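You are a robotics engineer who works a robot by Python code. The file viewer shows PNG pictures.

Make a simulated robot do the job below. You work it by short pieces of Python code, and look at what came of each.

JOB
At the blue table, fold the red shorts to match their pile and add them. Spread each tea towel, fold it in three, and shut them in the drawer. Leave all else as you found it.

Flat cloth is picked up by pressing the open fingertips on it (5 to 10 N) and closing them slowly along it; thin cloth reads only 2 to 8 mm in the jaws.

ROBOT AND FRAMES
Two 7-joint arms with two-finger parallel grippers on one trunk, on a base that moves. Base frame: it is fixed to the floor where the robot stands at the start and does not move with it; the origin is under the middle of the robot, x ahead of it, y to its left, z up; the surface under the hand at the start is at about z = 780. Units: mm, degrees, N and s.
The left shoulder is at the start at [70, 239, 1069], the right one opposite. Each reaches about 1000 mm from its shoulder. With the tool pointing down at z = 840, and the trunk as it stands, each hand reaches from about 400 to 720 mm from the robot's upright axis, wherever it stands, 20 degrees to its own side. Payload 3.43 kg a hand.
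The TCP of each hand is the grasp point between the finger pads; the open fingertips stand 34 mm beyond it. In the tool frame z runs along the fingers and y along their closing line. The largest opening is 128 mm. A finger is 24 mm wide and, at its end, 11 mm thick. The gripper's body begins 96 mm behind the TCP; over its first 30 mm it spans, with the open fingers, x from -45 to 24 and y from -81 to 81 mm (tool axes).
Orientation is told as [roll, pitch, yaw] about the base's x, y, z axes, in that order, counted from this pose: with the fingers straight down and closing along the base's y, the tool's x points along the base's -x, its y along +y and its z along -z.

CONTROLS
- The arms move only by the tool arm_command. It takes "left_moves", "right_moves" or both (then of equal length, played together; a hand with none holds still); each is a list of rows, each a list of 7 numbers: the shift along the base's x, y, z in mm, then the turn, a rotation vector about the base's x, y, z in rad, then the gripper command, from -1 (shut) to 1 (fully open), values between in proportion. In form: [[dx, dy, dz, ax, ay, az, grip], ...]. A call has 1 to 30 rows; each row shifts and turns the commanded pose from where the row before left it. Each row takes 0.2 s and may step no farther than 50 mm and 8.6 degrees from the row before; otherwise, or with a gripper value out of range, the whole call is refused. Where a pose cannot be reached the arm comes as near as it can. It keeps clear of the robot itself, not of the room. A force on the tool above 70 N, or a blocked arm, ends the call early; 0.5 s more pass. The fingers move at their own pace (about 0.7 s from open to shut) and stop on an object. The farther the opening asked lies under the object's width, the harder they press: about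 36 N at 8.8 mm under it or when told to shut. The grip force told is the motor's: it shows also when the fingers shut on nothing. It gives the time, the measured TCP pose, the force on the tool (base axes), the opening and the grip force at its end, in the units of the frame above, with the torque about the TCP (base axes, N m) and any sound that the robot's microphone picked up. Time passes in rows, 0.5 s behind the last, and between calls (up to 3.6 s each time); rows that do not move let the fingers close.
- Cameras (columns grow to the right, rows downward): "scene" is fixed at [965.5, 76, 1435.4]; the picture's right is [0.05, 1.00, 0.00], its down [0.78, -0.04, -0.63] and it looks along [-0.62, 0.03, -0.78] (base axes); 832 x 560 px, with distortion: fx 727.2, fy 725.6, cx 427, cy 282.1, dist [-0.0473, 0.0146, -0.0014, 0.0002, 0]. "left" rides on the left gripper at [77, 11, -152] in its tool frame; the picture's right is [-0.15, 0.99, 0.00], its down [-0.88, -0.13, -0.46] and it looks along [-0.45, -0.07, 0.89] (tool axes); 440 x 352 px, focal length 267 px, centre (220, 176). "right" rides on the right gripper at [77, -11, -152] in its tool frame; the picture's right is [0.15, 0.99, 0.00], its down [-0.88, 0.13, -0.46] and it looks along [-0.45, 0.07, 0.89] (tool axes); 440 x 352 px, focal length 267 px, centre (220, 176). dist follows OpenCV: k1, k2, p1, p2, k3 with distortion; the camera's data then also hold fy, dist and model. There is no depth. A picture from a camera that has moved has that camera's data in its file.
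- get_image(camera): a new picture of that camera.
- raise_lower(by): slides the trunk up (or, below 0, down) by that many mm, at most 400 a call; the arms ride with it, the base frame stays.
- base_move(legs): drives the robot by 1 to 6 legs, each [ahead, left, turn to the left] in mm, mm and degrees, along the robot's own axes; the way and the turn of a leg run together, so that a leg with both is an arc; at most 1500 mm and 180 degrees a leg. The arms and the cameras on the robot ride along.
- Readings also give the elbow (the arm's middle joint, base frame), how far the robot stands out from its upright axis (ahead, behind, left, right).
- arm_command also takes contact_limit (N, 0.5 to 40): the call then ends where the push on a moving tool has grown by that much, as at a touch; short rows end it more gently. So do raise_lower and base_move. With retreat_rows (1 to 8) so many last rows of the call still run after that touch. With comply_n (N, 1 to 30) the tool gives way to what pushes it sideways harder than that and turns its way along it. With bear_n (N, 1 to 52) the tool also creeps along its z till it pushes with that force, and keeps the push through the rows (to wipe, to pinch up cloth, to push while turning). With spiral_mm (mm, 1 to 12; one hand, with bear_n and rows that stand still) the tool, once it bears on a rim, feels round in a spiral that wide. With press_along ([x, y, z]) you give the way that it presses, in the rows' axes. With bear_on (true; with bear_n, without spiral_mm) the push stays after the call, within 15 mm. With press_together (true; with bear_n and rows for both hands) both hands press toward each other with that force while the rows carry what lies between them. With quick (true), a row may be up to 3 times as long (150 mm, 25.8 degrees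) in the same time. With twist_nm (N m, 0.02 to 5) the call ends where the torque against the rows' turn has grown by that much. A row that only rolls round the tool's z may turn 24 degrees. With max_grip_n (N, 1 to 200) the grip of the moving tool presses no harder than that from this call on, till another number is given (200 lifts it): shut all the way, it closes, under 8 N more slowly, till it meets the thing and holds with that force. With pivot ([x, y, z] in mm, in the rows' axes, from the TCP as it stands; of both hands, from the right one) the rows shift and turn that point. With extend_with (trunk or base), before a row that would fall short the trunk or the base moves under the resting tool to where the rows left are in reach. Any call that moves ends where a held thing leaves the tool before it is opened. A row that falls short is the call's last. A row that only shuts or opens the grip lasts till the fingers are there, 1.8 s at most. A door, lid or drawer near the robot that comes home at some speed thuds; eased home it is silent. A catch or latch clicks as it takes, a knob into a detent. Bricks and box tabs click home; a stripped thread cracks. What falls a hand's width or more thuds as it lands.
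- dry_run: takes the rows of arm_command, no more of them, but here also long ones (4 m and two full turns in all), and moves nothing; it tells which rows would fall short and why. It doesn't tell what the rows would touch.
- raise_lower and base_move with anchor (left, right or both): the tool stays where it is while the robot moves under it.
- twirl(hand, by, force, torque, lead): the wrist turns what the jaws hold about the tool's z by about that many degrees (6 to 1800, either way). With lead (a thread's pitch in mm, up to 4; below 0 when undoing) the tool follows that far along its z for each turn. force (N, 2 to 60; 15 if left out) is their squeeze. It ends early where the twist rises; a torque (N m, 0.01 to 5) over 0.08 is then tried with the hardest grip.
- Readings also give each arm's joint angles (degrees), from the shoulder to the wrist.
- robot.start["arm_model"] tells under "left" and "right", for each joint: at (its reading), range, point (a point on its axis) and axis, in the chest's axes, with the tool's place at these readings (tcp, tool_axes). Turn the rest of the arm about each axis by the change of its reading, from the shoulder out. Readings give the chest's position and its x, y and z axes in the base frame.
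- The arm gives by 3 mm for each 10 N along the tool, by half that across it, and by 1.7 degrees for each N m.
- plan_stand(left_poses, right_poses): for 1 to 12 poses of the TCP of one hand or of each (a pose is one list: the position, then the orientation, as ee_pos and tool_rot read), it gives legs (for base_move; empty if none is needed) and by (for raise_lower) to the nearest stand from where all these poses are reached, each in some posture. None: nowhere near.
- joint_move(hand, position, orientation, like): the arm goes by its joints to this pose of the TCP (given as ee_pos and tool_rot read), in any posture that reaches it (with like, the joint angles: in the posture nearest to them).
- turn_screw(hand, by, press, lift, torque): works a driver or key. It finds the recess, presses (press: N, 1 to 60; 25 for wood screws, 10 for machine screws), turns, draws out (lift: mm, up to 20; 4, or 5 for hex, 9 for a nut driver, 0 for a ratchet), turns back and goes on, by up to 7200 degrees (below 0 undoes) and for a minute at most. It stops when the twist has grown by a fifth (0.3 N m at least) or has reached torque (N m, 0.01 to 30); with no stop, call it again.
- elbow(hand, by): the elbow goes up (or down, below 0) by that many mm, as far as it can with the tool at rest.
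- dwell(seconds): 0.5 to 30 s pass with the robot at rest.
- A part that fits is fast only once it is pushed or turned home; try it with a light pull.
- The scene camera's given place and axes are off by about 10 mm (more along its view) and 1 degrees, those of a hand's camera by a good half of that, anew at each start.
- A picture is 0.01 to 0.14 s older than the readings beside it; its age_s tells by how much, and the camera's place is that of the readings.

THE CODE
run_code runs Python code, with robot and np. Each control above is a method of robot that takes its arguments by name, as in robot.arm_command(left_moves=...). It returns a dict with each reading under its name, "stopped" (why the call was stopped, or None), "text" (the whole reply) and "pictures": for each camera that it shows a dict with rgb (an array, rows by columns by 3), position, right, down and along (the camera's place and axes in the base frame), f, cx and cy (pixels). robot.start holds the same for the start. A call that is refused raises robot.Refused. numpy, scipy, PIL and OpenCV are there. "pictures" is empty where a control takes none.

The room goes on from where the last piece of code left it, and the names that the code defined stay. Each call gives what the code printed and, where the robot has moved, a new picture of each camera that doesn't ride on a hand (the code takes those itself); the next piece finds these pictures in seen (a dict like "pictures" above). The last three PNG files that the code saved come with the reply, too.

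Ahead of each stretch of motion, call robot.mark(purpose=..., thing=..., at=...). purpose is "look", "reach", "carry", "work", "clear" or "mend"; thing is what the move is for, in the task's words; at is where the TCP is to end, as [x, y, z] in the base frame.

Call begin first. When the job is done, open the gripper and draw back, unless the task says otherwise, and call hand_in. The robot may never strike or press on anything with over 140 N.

Request:
begin()

```text
The code runs in /workdir/runs/start0.
clock: 0.0
left_ee_pos: [516.2, 326.6, 924.5]
left_tool_rot: [-0.1, -0.1, -0.1]
left_force: [0.0, 0.0, 0.0]
left_moment: [0.0, 0.0, 0.0]
left_gripper_width: 128.1
left_gripper_force: 0.0
left_joint angles: [100.0, 59.8, -87.4, 117.5, 99.5, -97.4, 58.4]
left_elbow: [310.0, 593.0, 1113.0]
right_ee_pos: [425.7, -116.9, 1012.0]
right_tool_rot: [-0.1, 0.0, 0.0]
right_force: [0.0, 0.0, 0.0]
right_moment: [0.0, 0.0, 0.0]
right_gripper_width: 128.1
right_gripper_force: 0.0
right_joint angles: [106.3, 33.4, -76.7, 126.1, 114.3, -99.4, 96.3]
right_elbow: [428.0, -449.0, 1182.0]
trunk travel left (down, up): [-549.0, 391.0]
robot x, y, heading: [-0.6, -4.2, 0.2]
stands out: [570.0, 300.0, 670.0, 520.0]
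chest position: [4.0, 0.9, 1069.0]
chest axes: [[1.0, 0.0001, -0.0037], [-0.0001, 1.0, -0.0008], [0.0037, 0.0008, 1.0]]
at 0 s; pictures: scene
```

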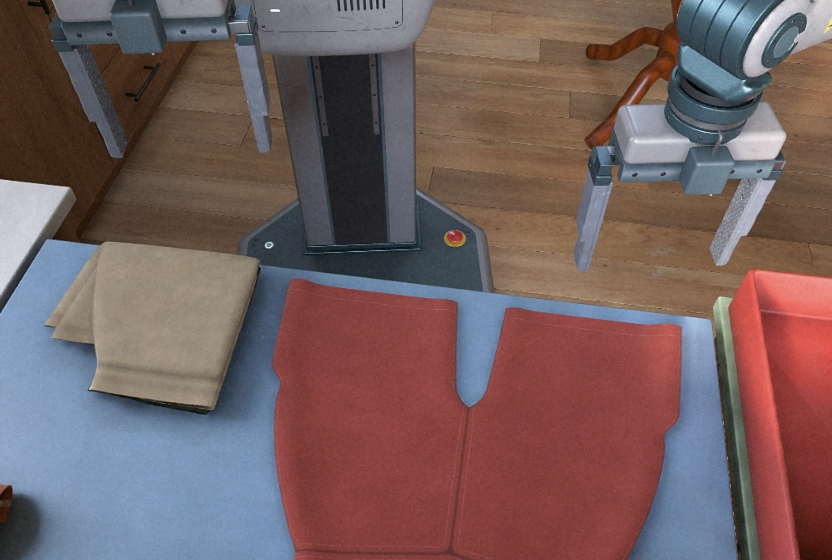

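```python
from PIL import Image
import cv2, json
print(robot.start.keys())
P={}
for c in ['scene','left','right']:
    r=robot.get_image(camera=c)
    print(r.keys())
    p=r['pictures'][c]; P[c]=p
    print({k:v for k,v in p.items() if k!='rgb'})
    Image.fromarray(p['rgb']).resize((p['rgb'].shape[1]*2,p['rgb'].shape[0]*2),Image.LANCZOS).save(c+'.png')
print(robot.start['arm_model'])
print(robot.start['text'])
```

```text
dict_keys(['stopped', 'text', 'clock', 'left_ee_pos', 'left_tool_rot', 'left_force', 'left_moment', 'left_gripper_width', 'left_gripper_force', 'left_joint angles', 'left_elbow', 'right_ee_pos', 'right_tool_rot', 'right_force', 'right_moment', 'right_gripper_width', 'right_gripper_force', 'right_joint angles', 'right_elbow', 'trunk travel left (down, up)', 'robot x, y, heading', 'stands out', 'chest position', 'chest axes', 'pictures', 'arm_model'])
dict_keys(['stopped', 'text', 'taken', 'pictures'])
{'position': array([ 965.5,   76. , 1435.4]), 'right': array([0.0499, 0.9988, 0.    ]), 'down': array([ 0.7792, -0.0389, -0.6256]), 'along': array([-0.6248,  0.0312, -0.7801]), 'f': 727.2, 'cx': 427.0, 'cy': 282.1, 'fy': 725.6, 'dist': array([-0.0473,  0.0146, -0.0014,  0.0002,  0.    ]), 'model': 'radial', 'age_s': 0.045}
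dict_keys(['stopped', 'text', 'taken', 'pictures'])
{'position': array([ 438.9,  338.1, 1076.1]), 'right': array([ 1.48e-01,  9.89e-01, -3.00e-04]), 'down': array([ 0.8802, -0.1316,  0.456 ]), 'along': array([ 0.4509, -0.0678, -0.8899]), 'f': 267.0, 'cx': 220.0, 'cy': 176.0, 'age_s': 0.035}
dict_keys(['stopped', 'text', 'taken', 'pictures'])
{'position': array([ 348.5, -128. , 1165.2]), 'right': array([-0.1467,  0.9892, -0.0012]), 'down': array([0.8812, 0.1313, 0.4541]), 'along': array([ 0.4494,  0.0656, -0.891 ]), 'f': 267.0, 'cx': 220.0, 'cy': 176.0, 'age_s': 0.047}
{'left': {'at': [100.01, 59.75, -87.44, 117.47, 99.48, -97.39, 58.38], 'range': [[-66.0, 170.0], [-23.0, 147.0], [-147.0, 147.0], [2.0, 144.0], [-164.0, 164.0], [-115.0, 115.0], [-172.0, 172.0]], 'point': [[66.0, 162.4, 0.7], [66.0, 238.6, 0.8], [129.7, 349.6, 12.4], [305.8, 592.2, 45.8], [388.6, 518.6, 65.7], [507.2, 325.2, 96.1], [507.7, 325.2, 41.1]], 'axis': [[0.0, -1.0, -0.0008], [-0.1774, -0.0008, 0.9841], [-0.4958, -0.8638, -0.0901], [0.2152, -0.0217, -0.9763], [-0.5179, 0.8451, -0.133], [-0.8521, -0.5234, -0.0075], [-0.0088, -0.0001, 1.0]], 'slides': [False, False, False, False, False, False, False], 'tcp': [509.3, 325.2, -139.9], 'tool_axes': [[-1.0, 0.001, -0.0088], [0.001, 1.0, 0.0001], [0.0088, 0.0001, -1.0]]}, 'right': {'at': [106.33, 33.37, -76.71, 126.07, 114.26, -99.43, 96.26], 'range': [[-66.0, 170.0], [-23.0, 147.0], [-147.0, 147.0], [2.0, 144.0], [-164.0, 164.0], [-115.0, 115.0], [-172.0, 172.0]], 'point': [[66.0, -164.1, 0.5], [66.0, -240.3, 0.4], [168.9, -311.0, 30.9], [423.6, -449.5, 114.3], [441.5, -342.8, 145.2], [416.5, -118.3, 182.3], [416.9, -118.4, 127.3]], 'axis': [[0.0, -1.0, -0.0008], [0.2847, 0.0008, -0.9586], [0.8005, -0.5503, 0.2373], [-0.3983, -0.1927, 0.8968], [-0.1093, 0.9807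, 0.1622], [0.9939, 0.1097, 0.0068], [0.0069, -0.001, -1.0]], 'slides': [False, False, False, False, False, False, False], 'tcp': [418.1, -118.6, -53.7], 'tool_axes': [[-1.0, -0.0007, -0.0069], [-0.0007, 1.0, -0.001], [0.0069, -0.001, -1.0]]}}
clock: 0.0
left_ee_pos: [516.2, 326.6, 924.5]
left_tool_rot: [-0.1, -0.1, -0.1]
left_force: [0.0, 0.0, 0.0]
left_moment: [0.0, 0.0, 0.0]
left_gripper_width: 128.1
left_gripper_force: 0.0
left_joint angles: [100.0, 59.8, -87.4, 117.5, 99.5, -97.4, 58.4]
left_elbow: [310.0, 593.0, 1113.0]
right_ee_pos: [425.7, -116.9, 1012.0]
right_tool_rot: [-0.1, 0.0, 0.0]
right_force: [0.0, 0.0, 0.0]
right_moment: [0.0, 0.0, 0.0]
right_gripper_width: 128.1
right_gripper_force: 0.0
right_joint angles: [106.3, 33.4, -76.7, 126.1, 114.3, -99.4, 96.3]
right_elbow: [428.0, -449.0, 1182.0]
trunk travel left (down, up): [-549.0, 391.0]
robot x, y, heading: [-0.6, -4.2, 0.2]
stands out: [570.0, 300.0, 670.0, 520.0]
chest position: [4.0, 0.9, 1069.0]
chest axes: [[1.0, 0.0001, -0.0037], [-0.0001, 1.0, -0.0008], [0.0037, 0.0008, 1.0]]
at 0 s; pictures: scene.png, left.png, right.png
```

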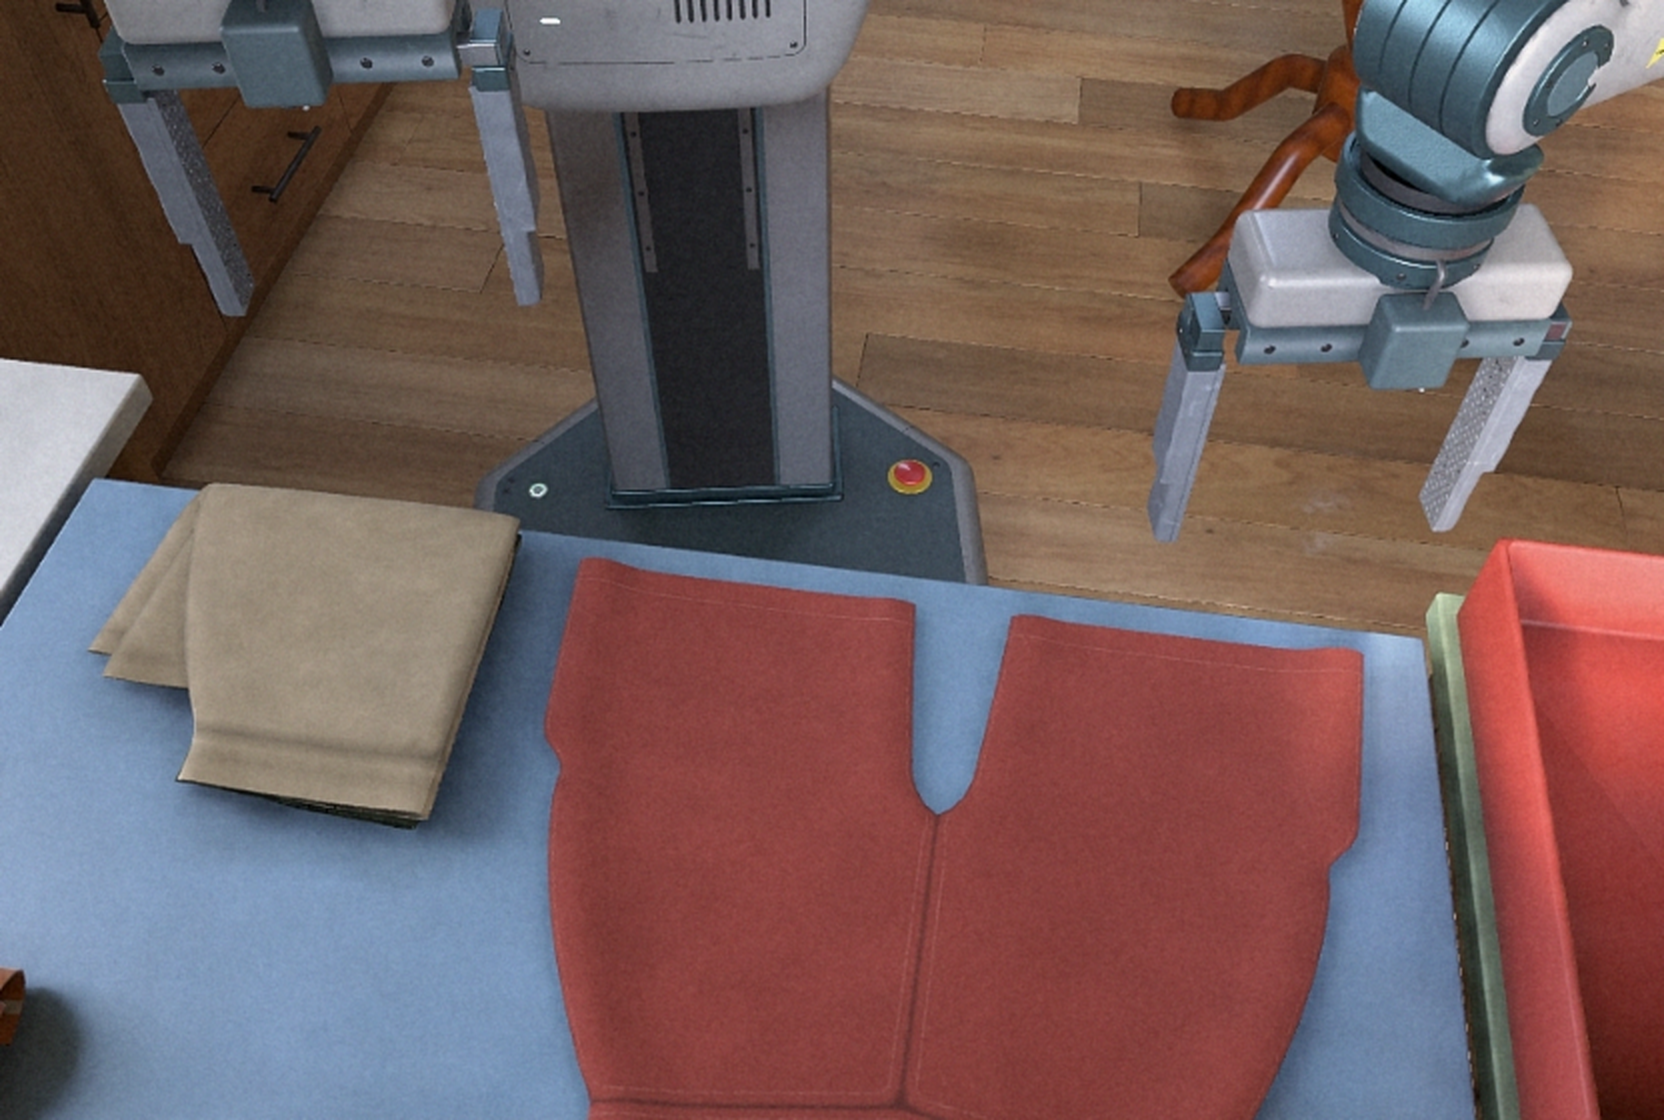

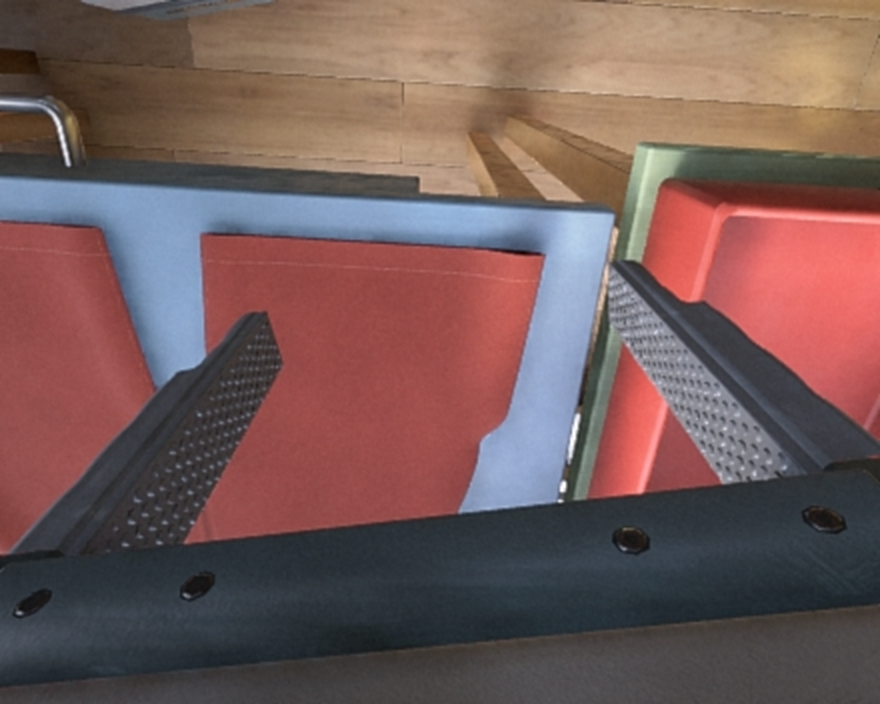

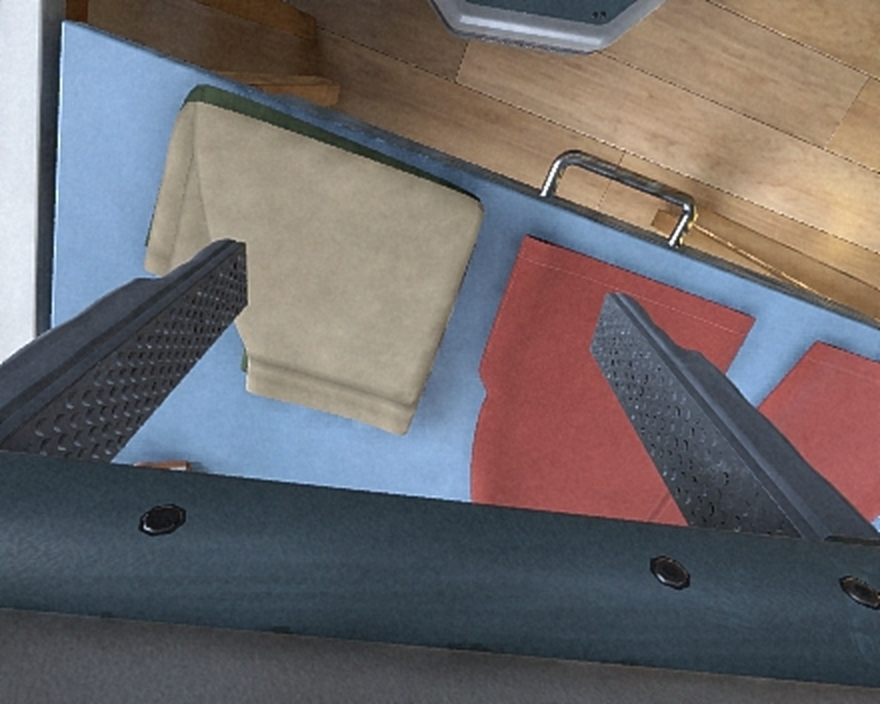

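```python
from scipy.spatial.transform import Rotation as Rot
def proj(p,X):
    X=np.asarray(X,float); d=X-p['position']
    x=d@p['right']; y=d@p['down']; z=d@p['along']
    z=np.where(z>1,z,np.nan)
    x=x/z;y=y/z
    if 'dist' in p:
        k1,k2,p1,p2,k3=p['dist']; r2=x*x+y*y
        r2=np.where(r2<1.5,r2,np.nan)
        s=1+k1*r2+k2*r2**2+k3*r2**3
        x,y=x*s+2*p1*x*y+p2*(r2+2*x*x), y*s+p1*(r2+2*y*y)+2*p2*x*y
    return np.stack([p['f']*x+p['cx'],p.get('fy',p['f'])*y+p['cy']],-1)
def ray(p,u,v):
    if 'dist' in p:
        K=np.array([[p['f'],0,p['cx']],[0,p['fy'],p['cy']],[0,0,1]])
        x,y=cv2.undistortPoints(np.array([[[u,v]]],float),K,np.array(p['dist']))[0,0]
    else: x=(u-p['cx'])/p['f']; y=(v-p['cy'])/p['f']
    d=p['along']+x*p['right']+y*p['down']; return d/np.linalg.norm(d)
def bp(p,u,v,z=780):
    d=ray(p,u,v); return p['position']+d*(z-p['position'][2])/d[2]
def tri(obs):
    A=np.zeros((3,3));b=np.zeros(3)
    for p,u,v in obs:
        d=ray(p,u,v);M=np.eye(3)-np.outer(d,d);A+=M;b+=M@p['position']
    X=np.linalg.solve(A,b)
    return X,[np.round(proj(p,X)-[u,v],1) for p,u,v in obs]
def ortho(p,name,z=780,xr=(300,950),yr=(-500,600),s=1.3,grid=50):
    # picture: like scene camera: right=+y, down=+x
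    W=int((yr[1]-yr[0])*s);H=int((xr[1]-xr[0])*s)
    Y,X=np.meshgrid(yr[0]+np.arange(W)/s,xr[0]+np.arange(H)/s)
    uv=proj(p,np.stack([X,Y,np.full_like(X,z)],-1)); uv=np.nan_to_num(uv,nan=-10).astype(np.float32)
    im=cv2.remap(p['rgb'],uv[...,0],uv[...,1],cv2.INTER_CUBIC)
    im=np.ascontiguousarray(im)
    if grid:
        ov=im.copy()
        for x in range(int(np.ceil(xr[0]/grid))*grid,xr[1],grid):
            r=int((x-xr[0])*s); cv2.line(ov,(0,r),(W,r),(255,255,255),1); cv2.putText(im,str(x),(2,r-2),0,0.4,(255,255,0),1);cv2.putText(ov,str(x),(2,r-2),0,0.4,(255,255,0),1)
        for y in range(int(np.ceil(yr[0]/grid))*grid,yr[1],grid):
            c=int((y-yr[0])*s); cv2.line(ov,(c,0),(c,H),(255,255,255),1); cv2.putText(im,str(y),(c+2,12),0,0.4,(255,255,0),1);cv2.putText(ov,str(y),(c+2,12),0,0.4,(255,255,0),1)
        im=cv2.addWeighted(im,0.75,ov,0.25,0)
    if name: Image.fromarray(im).save(name)
    return im
def save(p,name,k=2,box=None):
    im=Image.fromarray(p['rgb'])
    if box: im=im.crop(box)
    im.resize((int(im.width*k),int(im.height*k)),Image.LANCZOS).save(name)
def pic(c): return robot.get_image(camera=c)['pictures'][c]
P0=P
for c in P: ortho(P[c],'o_'+c+'.png')
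```

```text
at 0 s; pictures: o_scene.png, o_left.png, o_right.png
```

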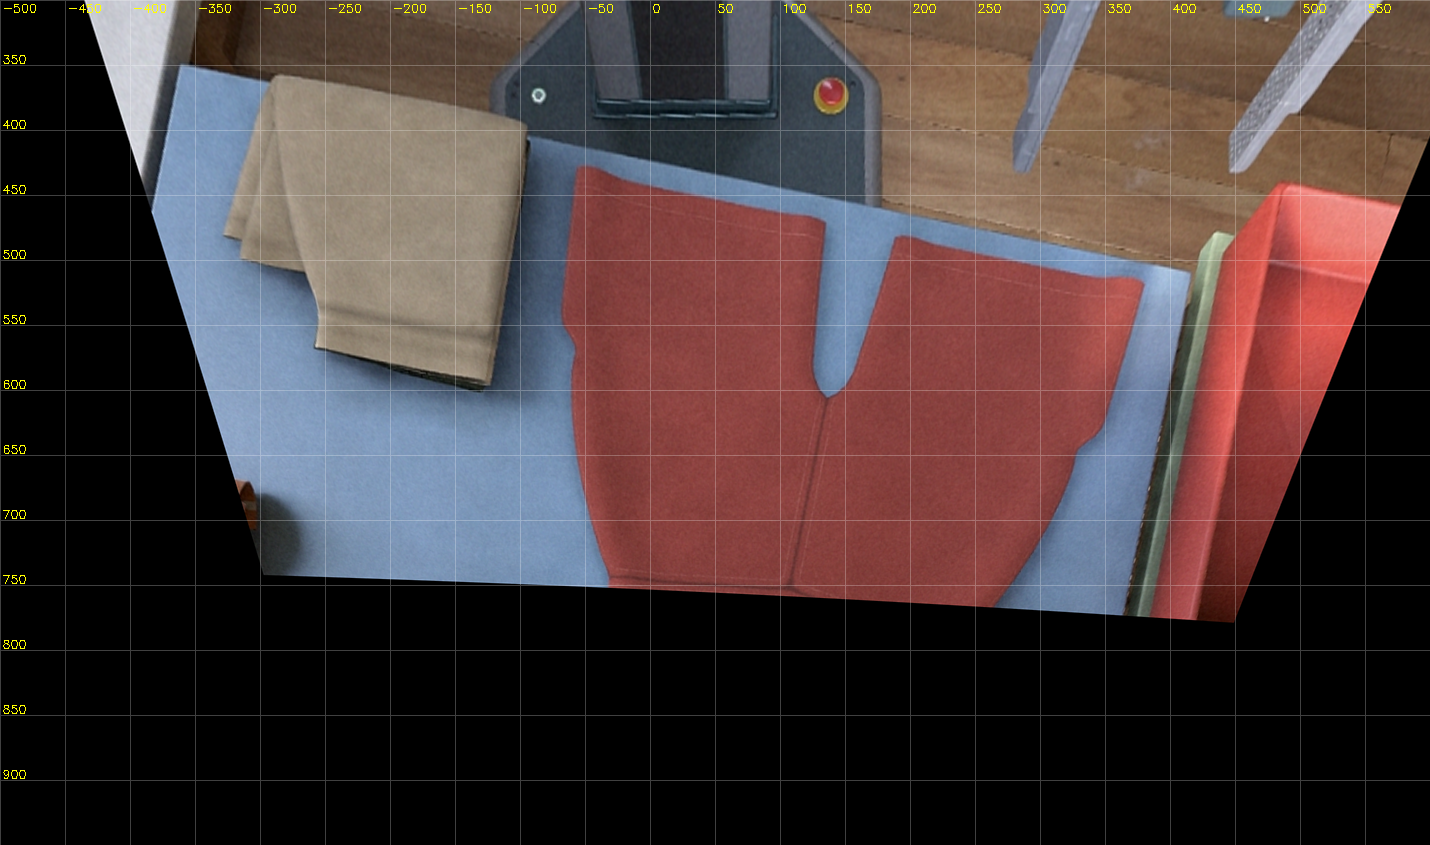

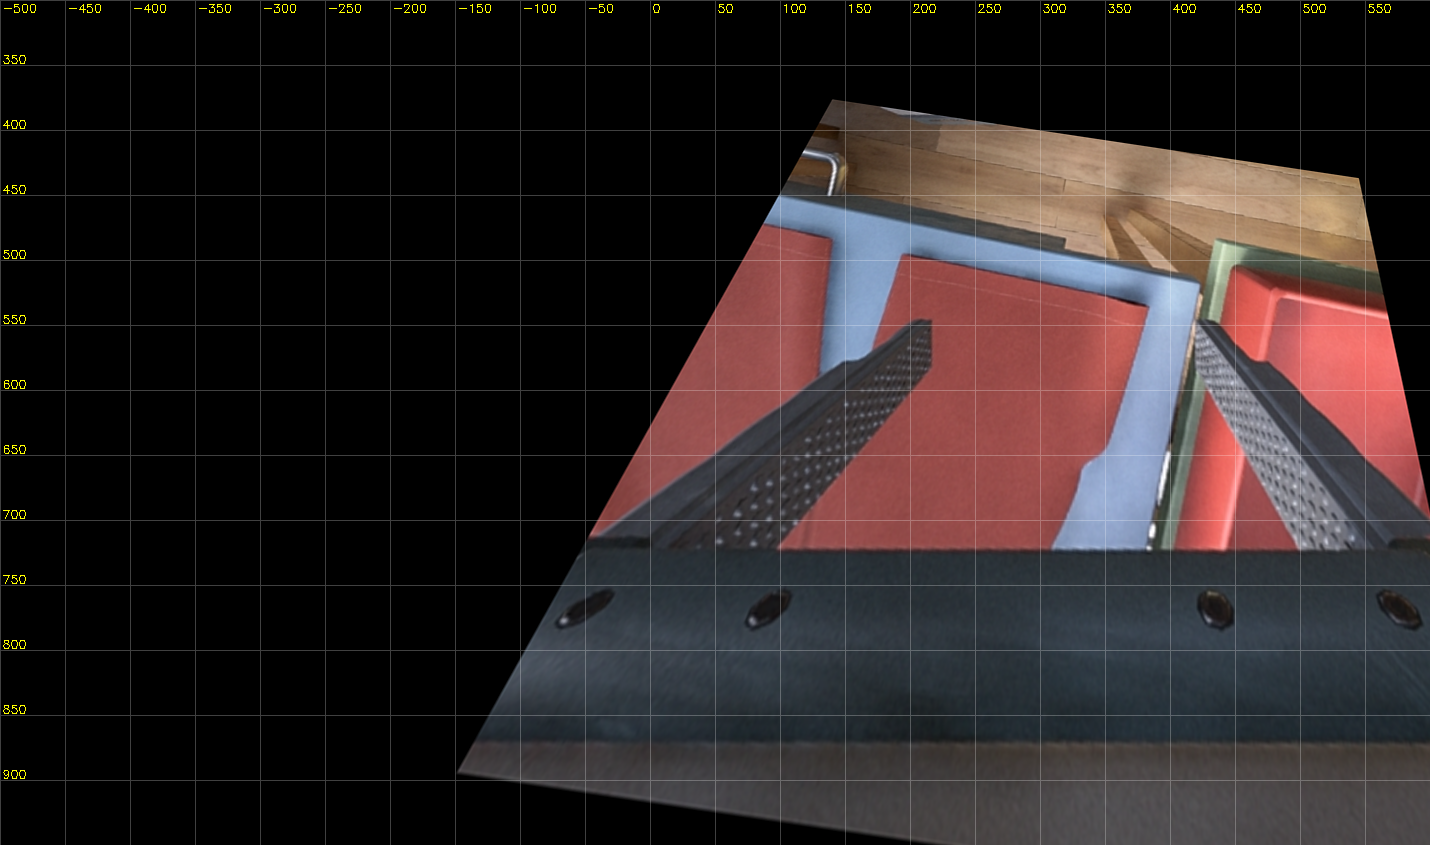

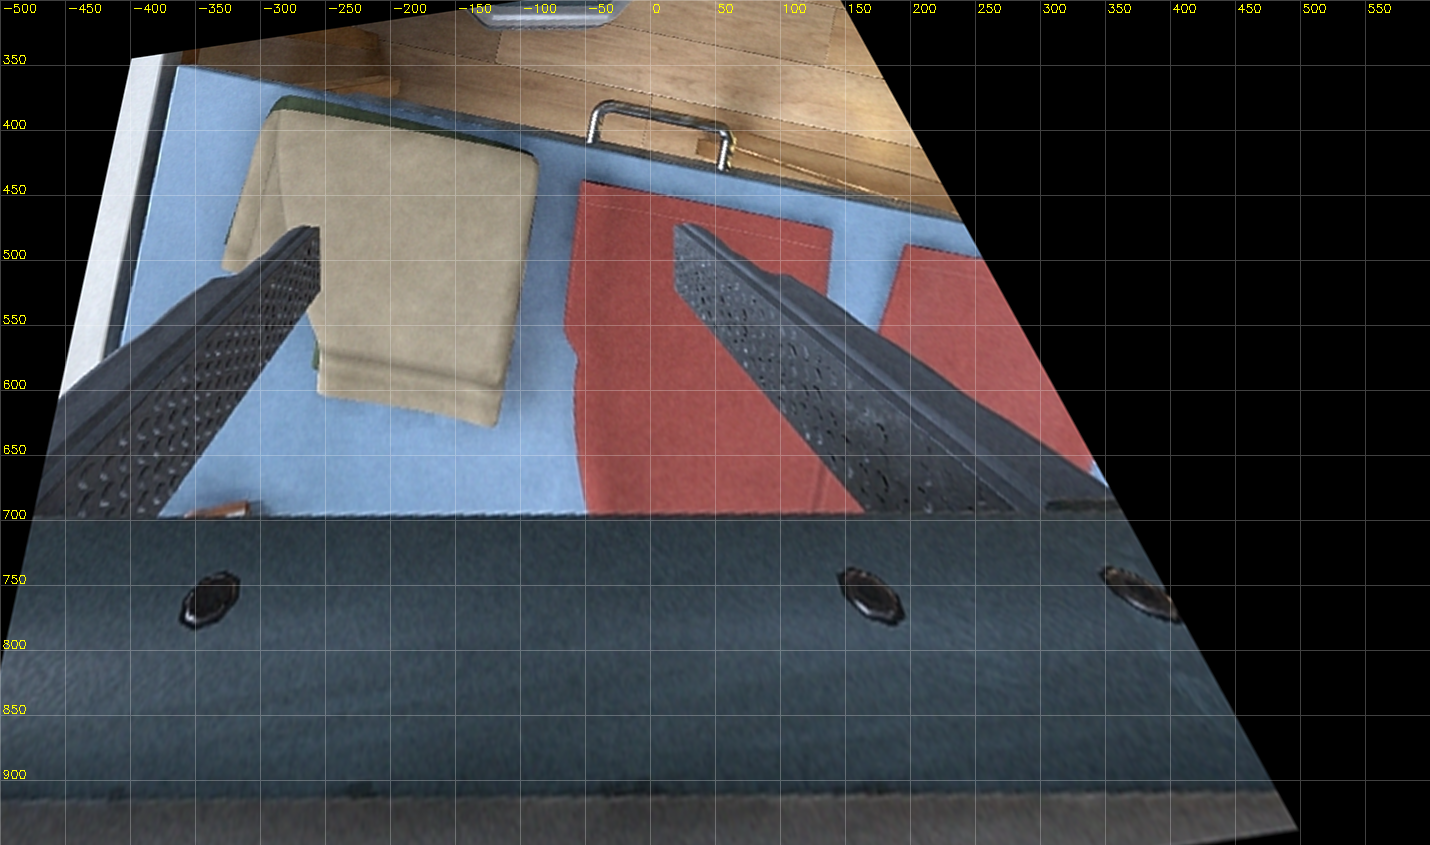

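```python
R0=np.diag([-1.,1,-1])
def RM(rpy): return Rot.from_euler('xyz',rpy,degrees=True).as_matrix()@R0
def RPY(R): return Rot.from_matrix(R@R0.T).as_euler('xyz',degrees=True)
S=dict(robot.start); G={'left':1.0,'right':1.0}
def upd(r,quiet=False):
    for k,v in r.items():
        if k not in('pictures',): S[k]=v
    if not quiet: show(r)
    return r
def show(r):
    print('t',r.get('clock'),'stopped:',r.get('stopped'))
    for h in('left','right'):
        if h+'_ee_pos' in r: print(h,np.round(r[h+'_ee_pos'],1),np.round(r[h+'_tool_rot'],1),'F',np.round(r[h+'_force'],1),'w',r[h+'_gripper_width'],'gf',r[h+'_gripper_force'],'q',np.round(r[h+'_joint angles']),'el',r[h+'_elbow'])
    known=('clock','left_','right_','trunk travel','robot x','stands out','chest')
    for l in r['text'].split('\n'):
        if not l.startswith(known): print('  >',l)
print(bp(P0['scene'],47,240),bp(P0['scene'],711,319),bp(P0['right'],31.5,10),bp(P0['left'],307,105))
print(tri([(P0['scene'],47,240),(P0['right'],31.5,10)]))
print(tri([(P0['scene'],711,319),(P0['left'],307,105)]))
# fingertips in scene
for h in('left','right'):
    R=RM(S[h+'_tool_rot']);p=np.array(S[h+'_ee_pos'])
    for sy in(-1,1):
        print(h,[np.round(proj(P0['scene'],p+R@[x,sy*69.5,34]),1) for x in(-12,12)])
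r=robot.dry_run(left_moves=[[150,60,150,0,-0.3,0,1]],right_moves=[[150,60,80,0,-0.3,0,1]]);print(r['text'])
save(P0['scene'],'a.png',4,(30,220,290,430))
save(P0['right'],'b.png',5,(55,25,265,235))
save(P0['scene'],'c.png',4,(560,200,780,300))
```

```text
[ 351.47288626 -360.28691538  780.        ] [509.54522381 416.50820277 780.        ] [ 350.17780582 -362.70553705  780.        ] [516.51185076 422.8530916  780.        ]
(array([ 350.12879208, -362.12935561,  779.02978782]), [array([-0.9, -0.3]), array([1. , 0.1])])
(array([513.77671109, 417.36913636, 786.08222594]), [array([ 3.6, -0.2]), array([-3.5, -0.6])])
left [array([590.9, 274.8]), array([586.3, 256.2])]
left [array([730.5, 269.6]), array([723.1, 251.3])]
right [array([120.5, 160. ]), array([125.9, 143.2])]
right [array([268.2, 154.7]), array([270.4, 138.1])]
every row is in reach
at 0 s; pictures: scene, a.png, b.png, c.png
```

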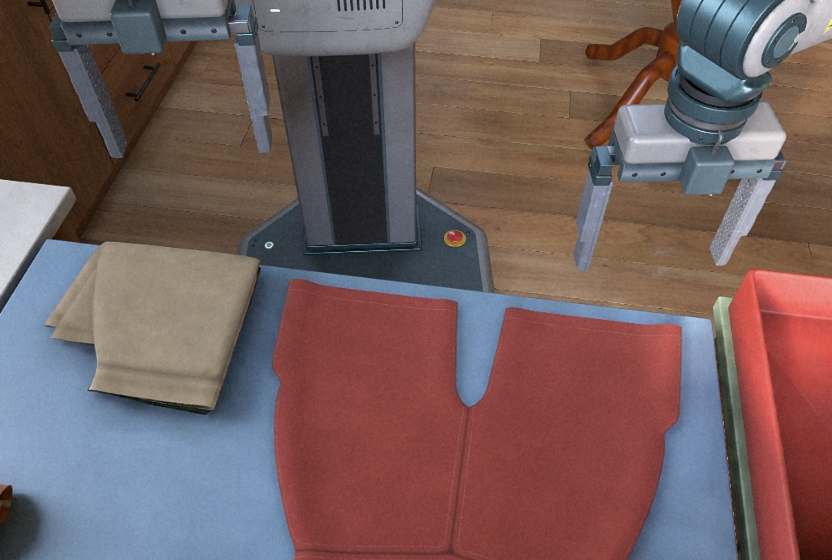

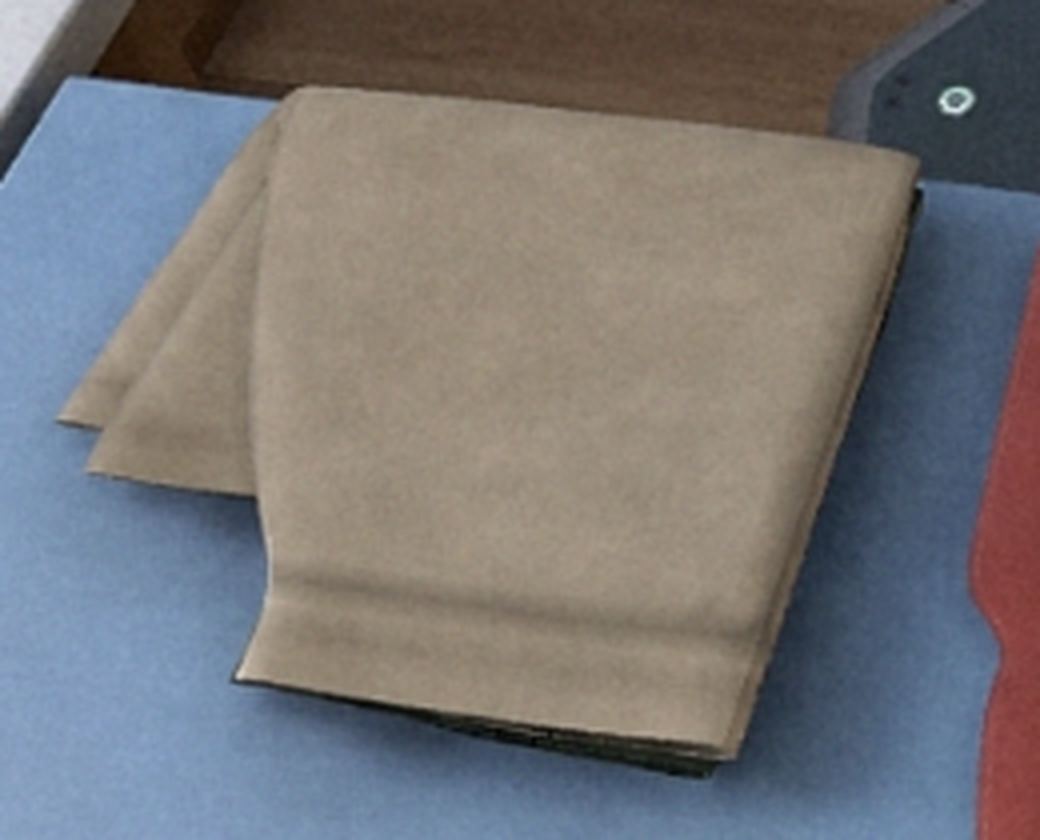

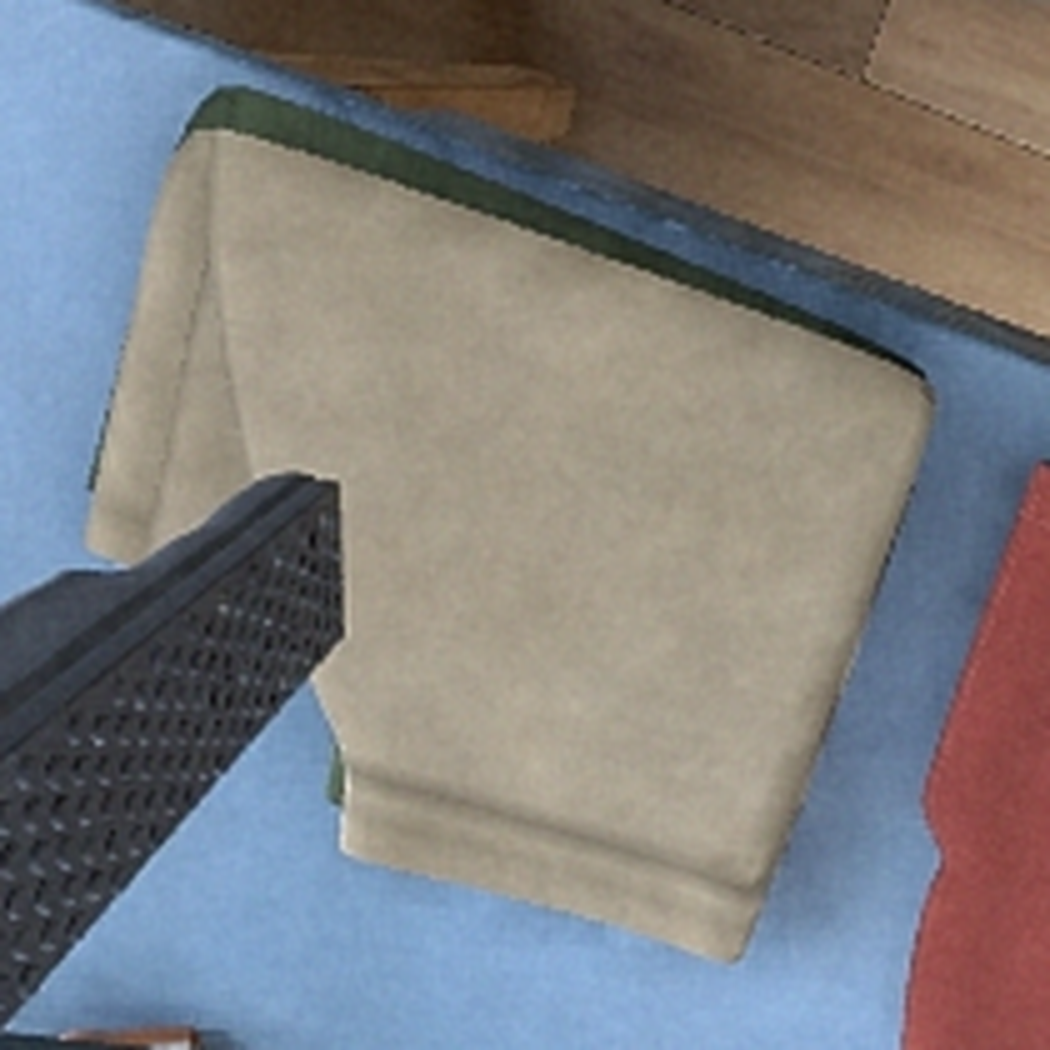

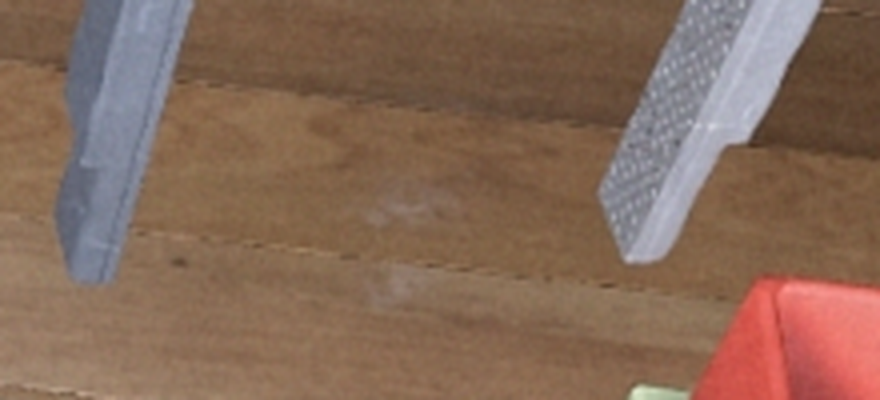

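```python
from scipy.spatial.transform import Slerp
from scipy.interpolate import PchipInterpolator, CubicSpline
def cur(h): return np.array(S[h+'_ee_pos'],float), RM(S[h+'_tool_rot'])
def ease(t): return 0.5*t+0.5*(3*t*t-2*t**3)
def path(h,wps,n=None,step=38,astep=6.5,start=None,smooth=True):
    """wps: list of (pos,R or None,grip or None). returns per-row absolute poses"""
    p0,Rc=start[:2] if start else cur(h); g=start[2] if start else G[h]
    ps=[p0];Rs=[Rc];gs=[g]
    for w in wps:
        ps.append(np.array(w[0],float)); Rs.append(Rs[-1] if len(w)<2 or w[1] is None else w[1]); gs.append(gs[-1] if len(w)<3 or w[2] is None else w[2])
    L=[max(np.linalg.norm(ps[i+1]-ps[i])/step,np.degrees(Rot.from_matrix(Rs[i+1]@Rs[i].T).magnitude())/astep,1e-3) for i in range(len(wps))]
    s=np.r_[0,np.cumsum(L)]
    if n is None: n=max(2,int(np.ceil(s[-1]*1.0)))
    t=ease(np.arange(1,n+1)/n)*s[-1]; t=np.minimum(t,s[-1])
    pp=PchipInterpolator(s,np.array(ps))(t) if smooth and len(ps)>2 else np.stack([np.interp(t,s,np.array(ps)[:,k]) for k in range(3)],1)
    RR=Slerp(s,Rot.from_matrix(np.array(Rs)))(t).as_matrix(); gg=np.interp(t,s,gs)
    return [(pp[i],RR[i],gg[i]) for i in range(n)]
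def torows(h,seq,start=None):
    p,R=start if start else cur(h); out=[]
    for q,Q,g in seq:
        out.append([*map(float,q-p),*map(float,Rot.from_matrix(Q@R.T).as_rotvec()),float(np.clip(g,-1,1))]); p,R=q,Q
    return out
def okrows(rows):
    a=np.array(rows); return np.linalg.norm(a[:,:3],axis=1).max()<=49.5 and np.degrees(np.linalg.norm(a[:,3:6],axis=1)).max()<=8.5
def plan(left=None,right=None,n=None,**kw):
    W={h:w for h,w in(('left',left),('right',right)) if w is not None}
    if n is None: n=max(len(path(h,w,**kw)) for h,w in W.items())
    while True:
        out={h:torows(h,path(h,w,n=n,**kw)) for h,w in W.items()}
        if all(okrows(v) for v in out.values()): return out
        n+=1
def play(rows,quiet=False,**kw):
    n=len(next(iter(rows.values()))); 
    for i in range(0,n,30):
        r=robot.arm_command(**{h+'_moves':v[i:i+30] for h,v in rows.items()},**kw)
        for h,v in rows.items(): G[h]=v[i:i+30][-1][6]
        upd(r,quiet=True)
        if r['stopped']: break
    if not quiet: show(r)
    return r
def dry(rows):
    r=robot.dry_run(**{h+'_moves':v[:30] for h,v in rows.items()}); print(len(next(iter(rows.values()))),'rows:',r['text']); return r
def go(left=None,right=None,n=None,step=38,astep=6.5,smooth=True,quiet=False,**kw):
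    return play(plan(left,right,n,step=step,astep=astep,smooth=smooth),quiet=quiet,**kw)
def gw(w): return w/64-1
LOG=[]
def snap(tag=''):
    D={c:pic(c) for c in('scene','left','right')}
    D['pose']={h:(cur(h),S[h+'_gripper_width']) for h in('left','right')}; D['tag']=tag
    LOG.append(D); return D
P0['pose']={h:(cur(h),S[h+'_gripper_width']) for h in('left','right')}; LOG.append(P0)
robot.mark(purpose='look',thing='red shorts and tea towels',at=[620,430,1100])
rows=plan(left=[([620,430,1100],RM([0,-12,-5]))],right=[([590,-20,1080],RM([0,-18,-12]))])
dry(rows)
play(rows)
D=snap('look1'); save(D['left'],'l.png',2.5); save(D['right'],'r.png',2.5)
```

```text
7 rows: every row is in reach
t 2.9 stopped: None
left [ 619.8  429.8 1100.6] [ -0.1 -12.1  -4.8] F [ 0.   0.1 -0.7] w 128.1 gf 0.1 q [ 113.   57.  -81.   89.   96. -107.   29.] el [308.0, 582.0, 1173.0]
right [ 589.5  -20.7 1080.5] [  0.  -18.  -12.1] F [0.3 0.7 1.2] w 128.1 gf 0.0 q [115.  17. -85.  98.  97. -99.  93.] el [449.0, -334.0, 1247.0]
  > left joints allow a turn about the tool's z of: [200.0, -140.0]
  > right joints allow a turn about the tool's z of: [80.0, -260.0]
at 3 s; pictures: scene, l.png, r.png
```

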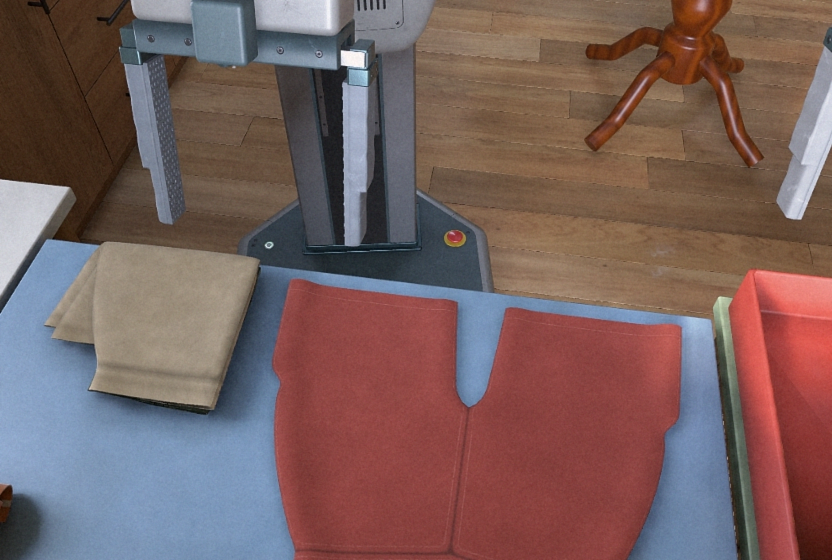

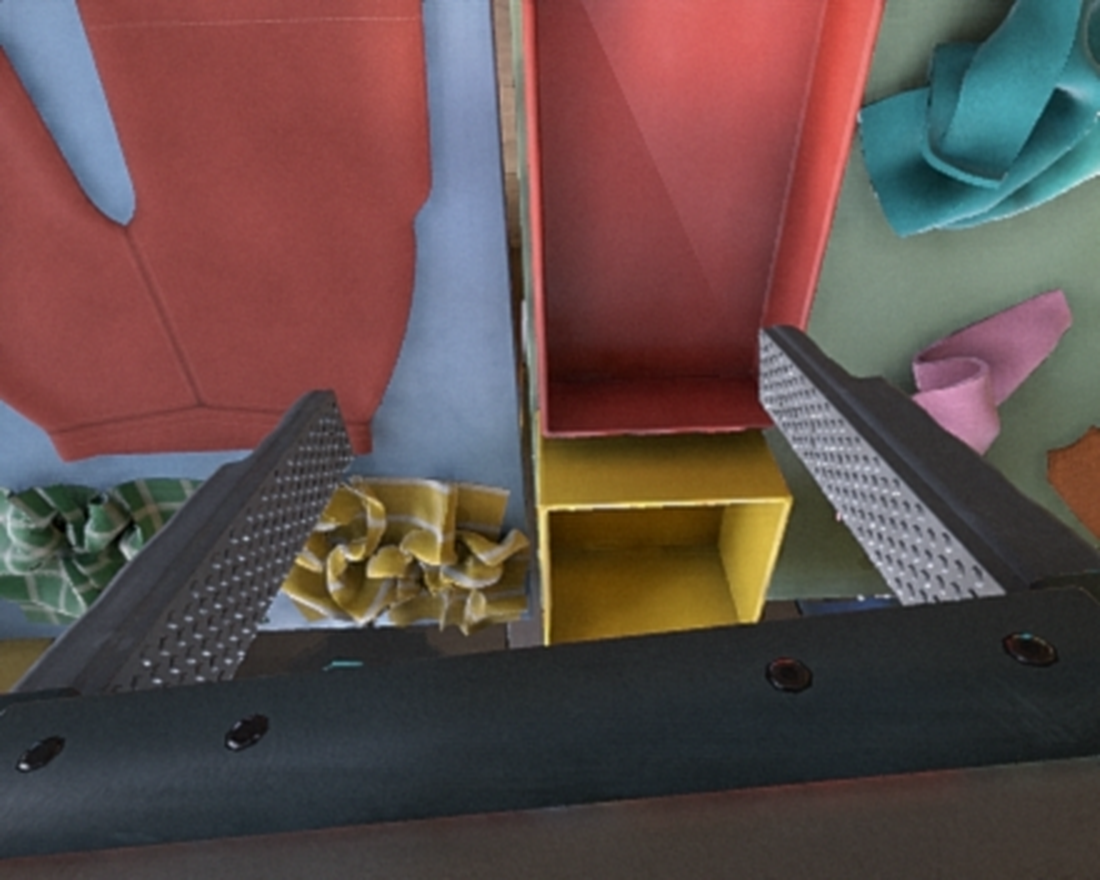

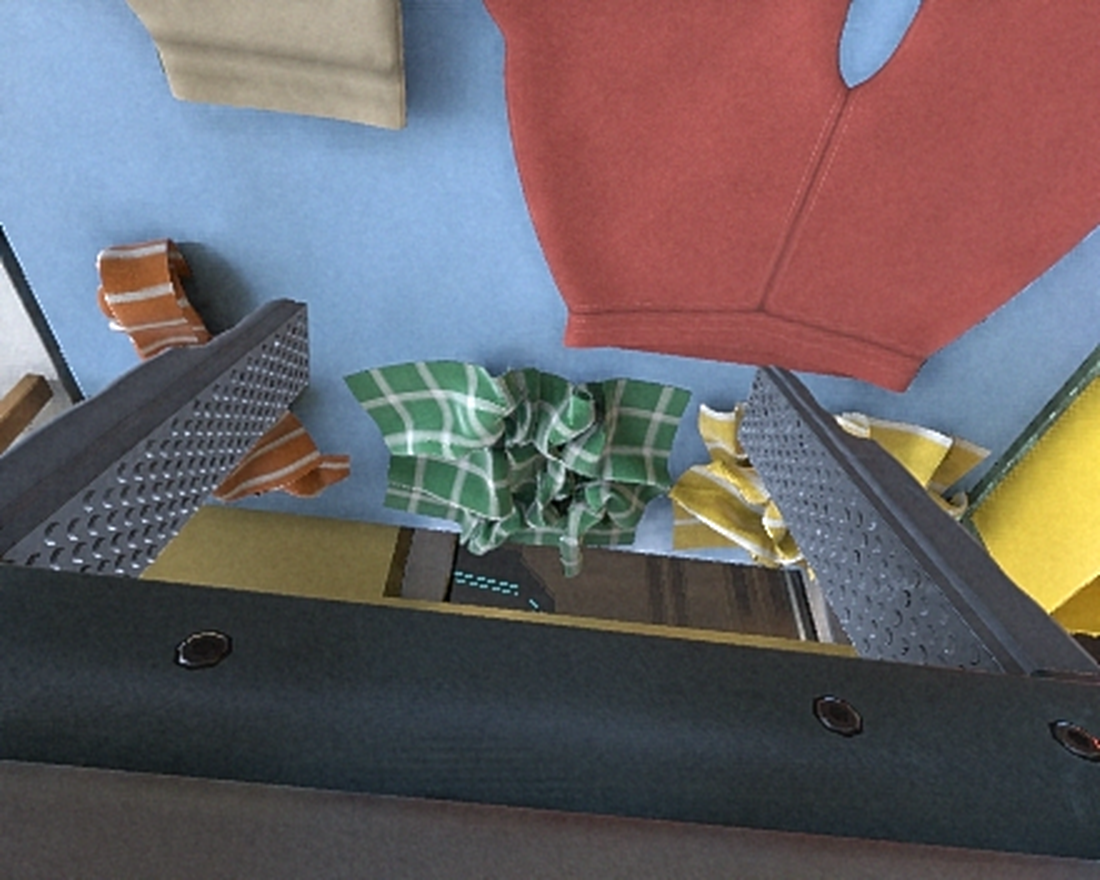

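```python
TH=-11.7; O=np.array([431.5,27.5,0]); 
def setT():
    global U,V
    U=np.array([np.cos(np.radians(TH)),np.sin(np.radians(TH)),0]); V=np.array([-U[1],U[0],0])
setT(); Z=np.array([0,0,1.])
def T(u,v,z): return O+u*U+v*V+z*Z
def iT(p): p=np.asarray(p,float); return np.array([(p-O)@U,(p-O)@V,p[2]])
def tp(p):
    q=dict(p); M=np.array([U,V,Z]); q['position']=iT(p['position'])
    for k in('right','down','along'): q[k]=M@p[k]
    return q
def tort(p,name,z=780,ur=(-60,660),vr=(-450,450),s=1.5,grid=50): return ortho(tp(p),name,z,ur,vr,s,grid)
tort(D['scene'],'o_s.png',z=783,ur=(-60,400));tort(D['left'],'o_l.png',z=783);tort(D['right'],'o_r.png',z=783)
```

```text
at 3 s; pictures: o_s.png, o_l.png, o_r.png
```

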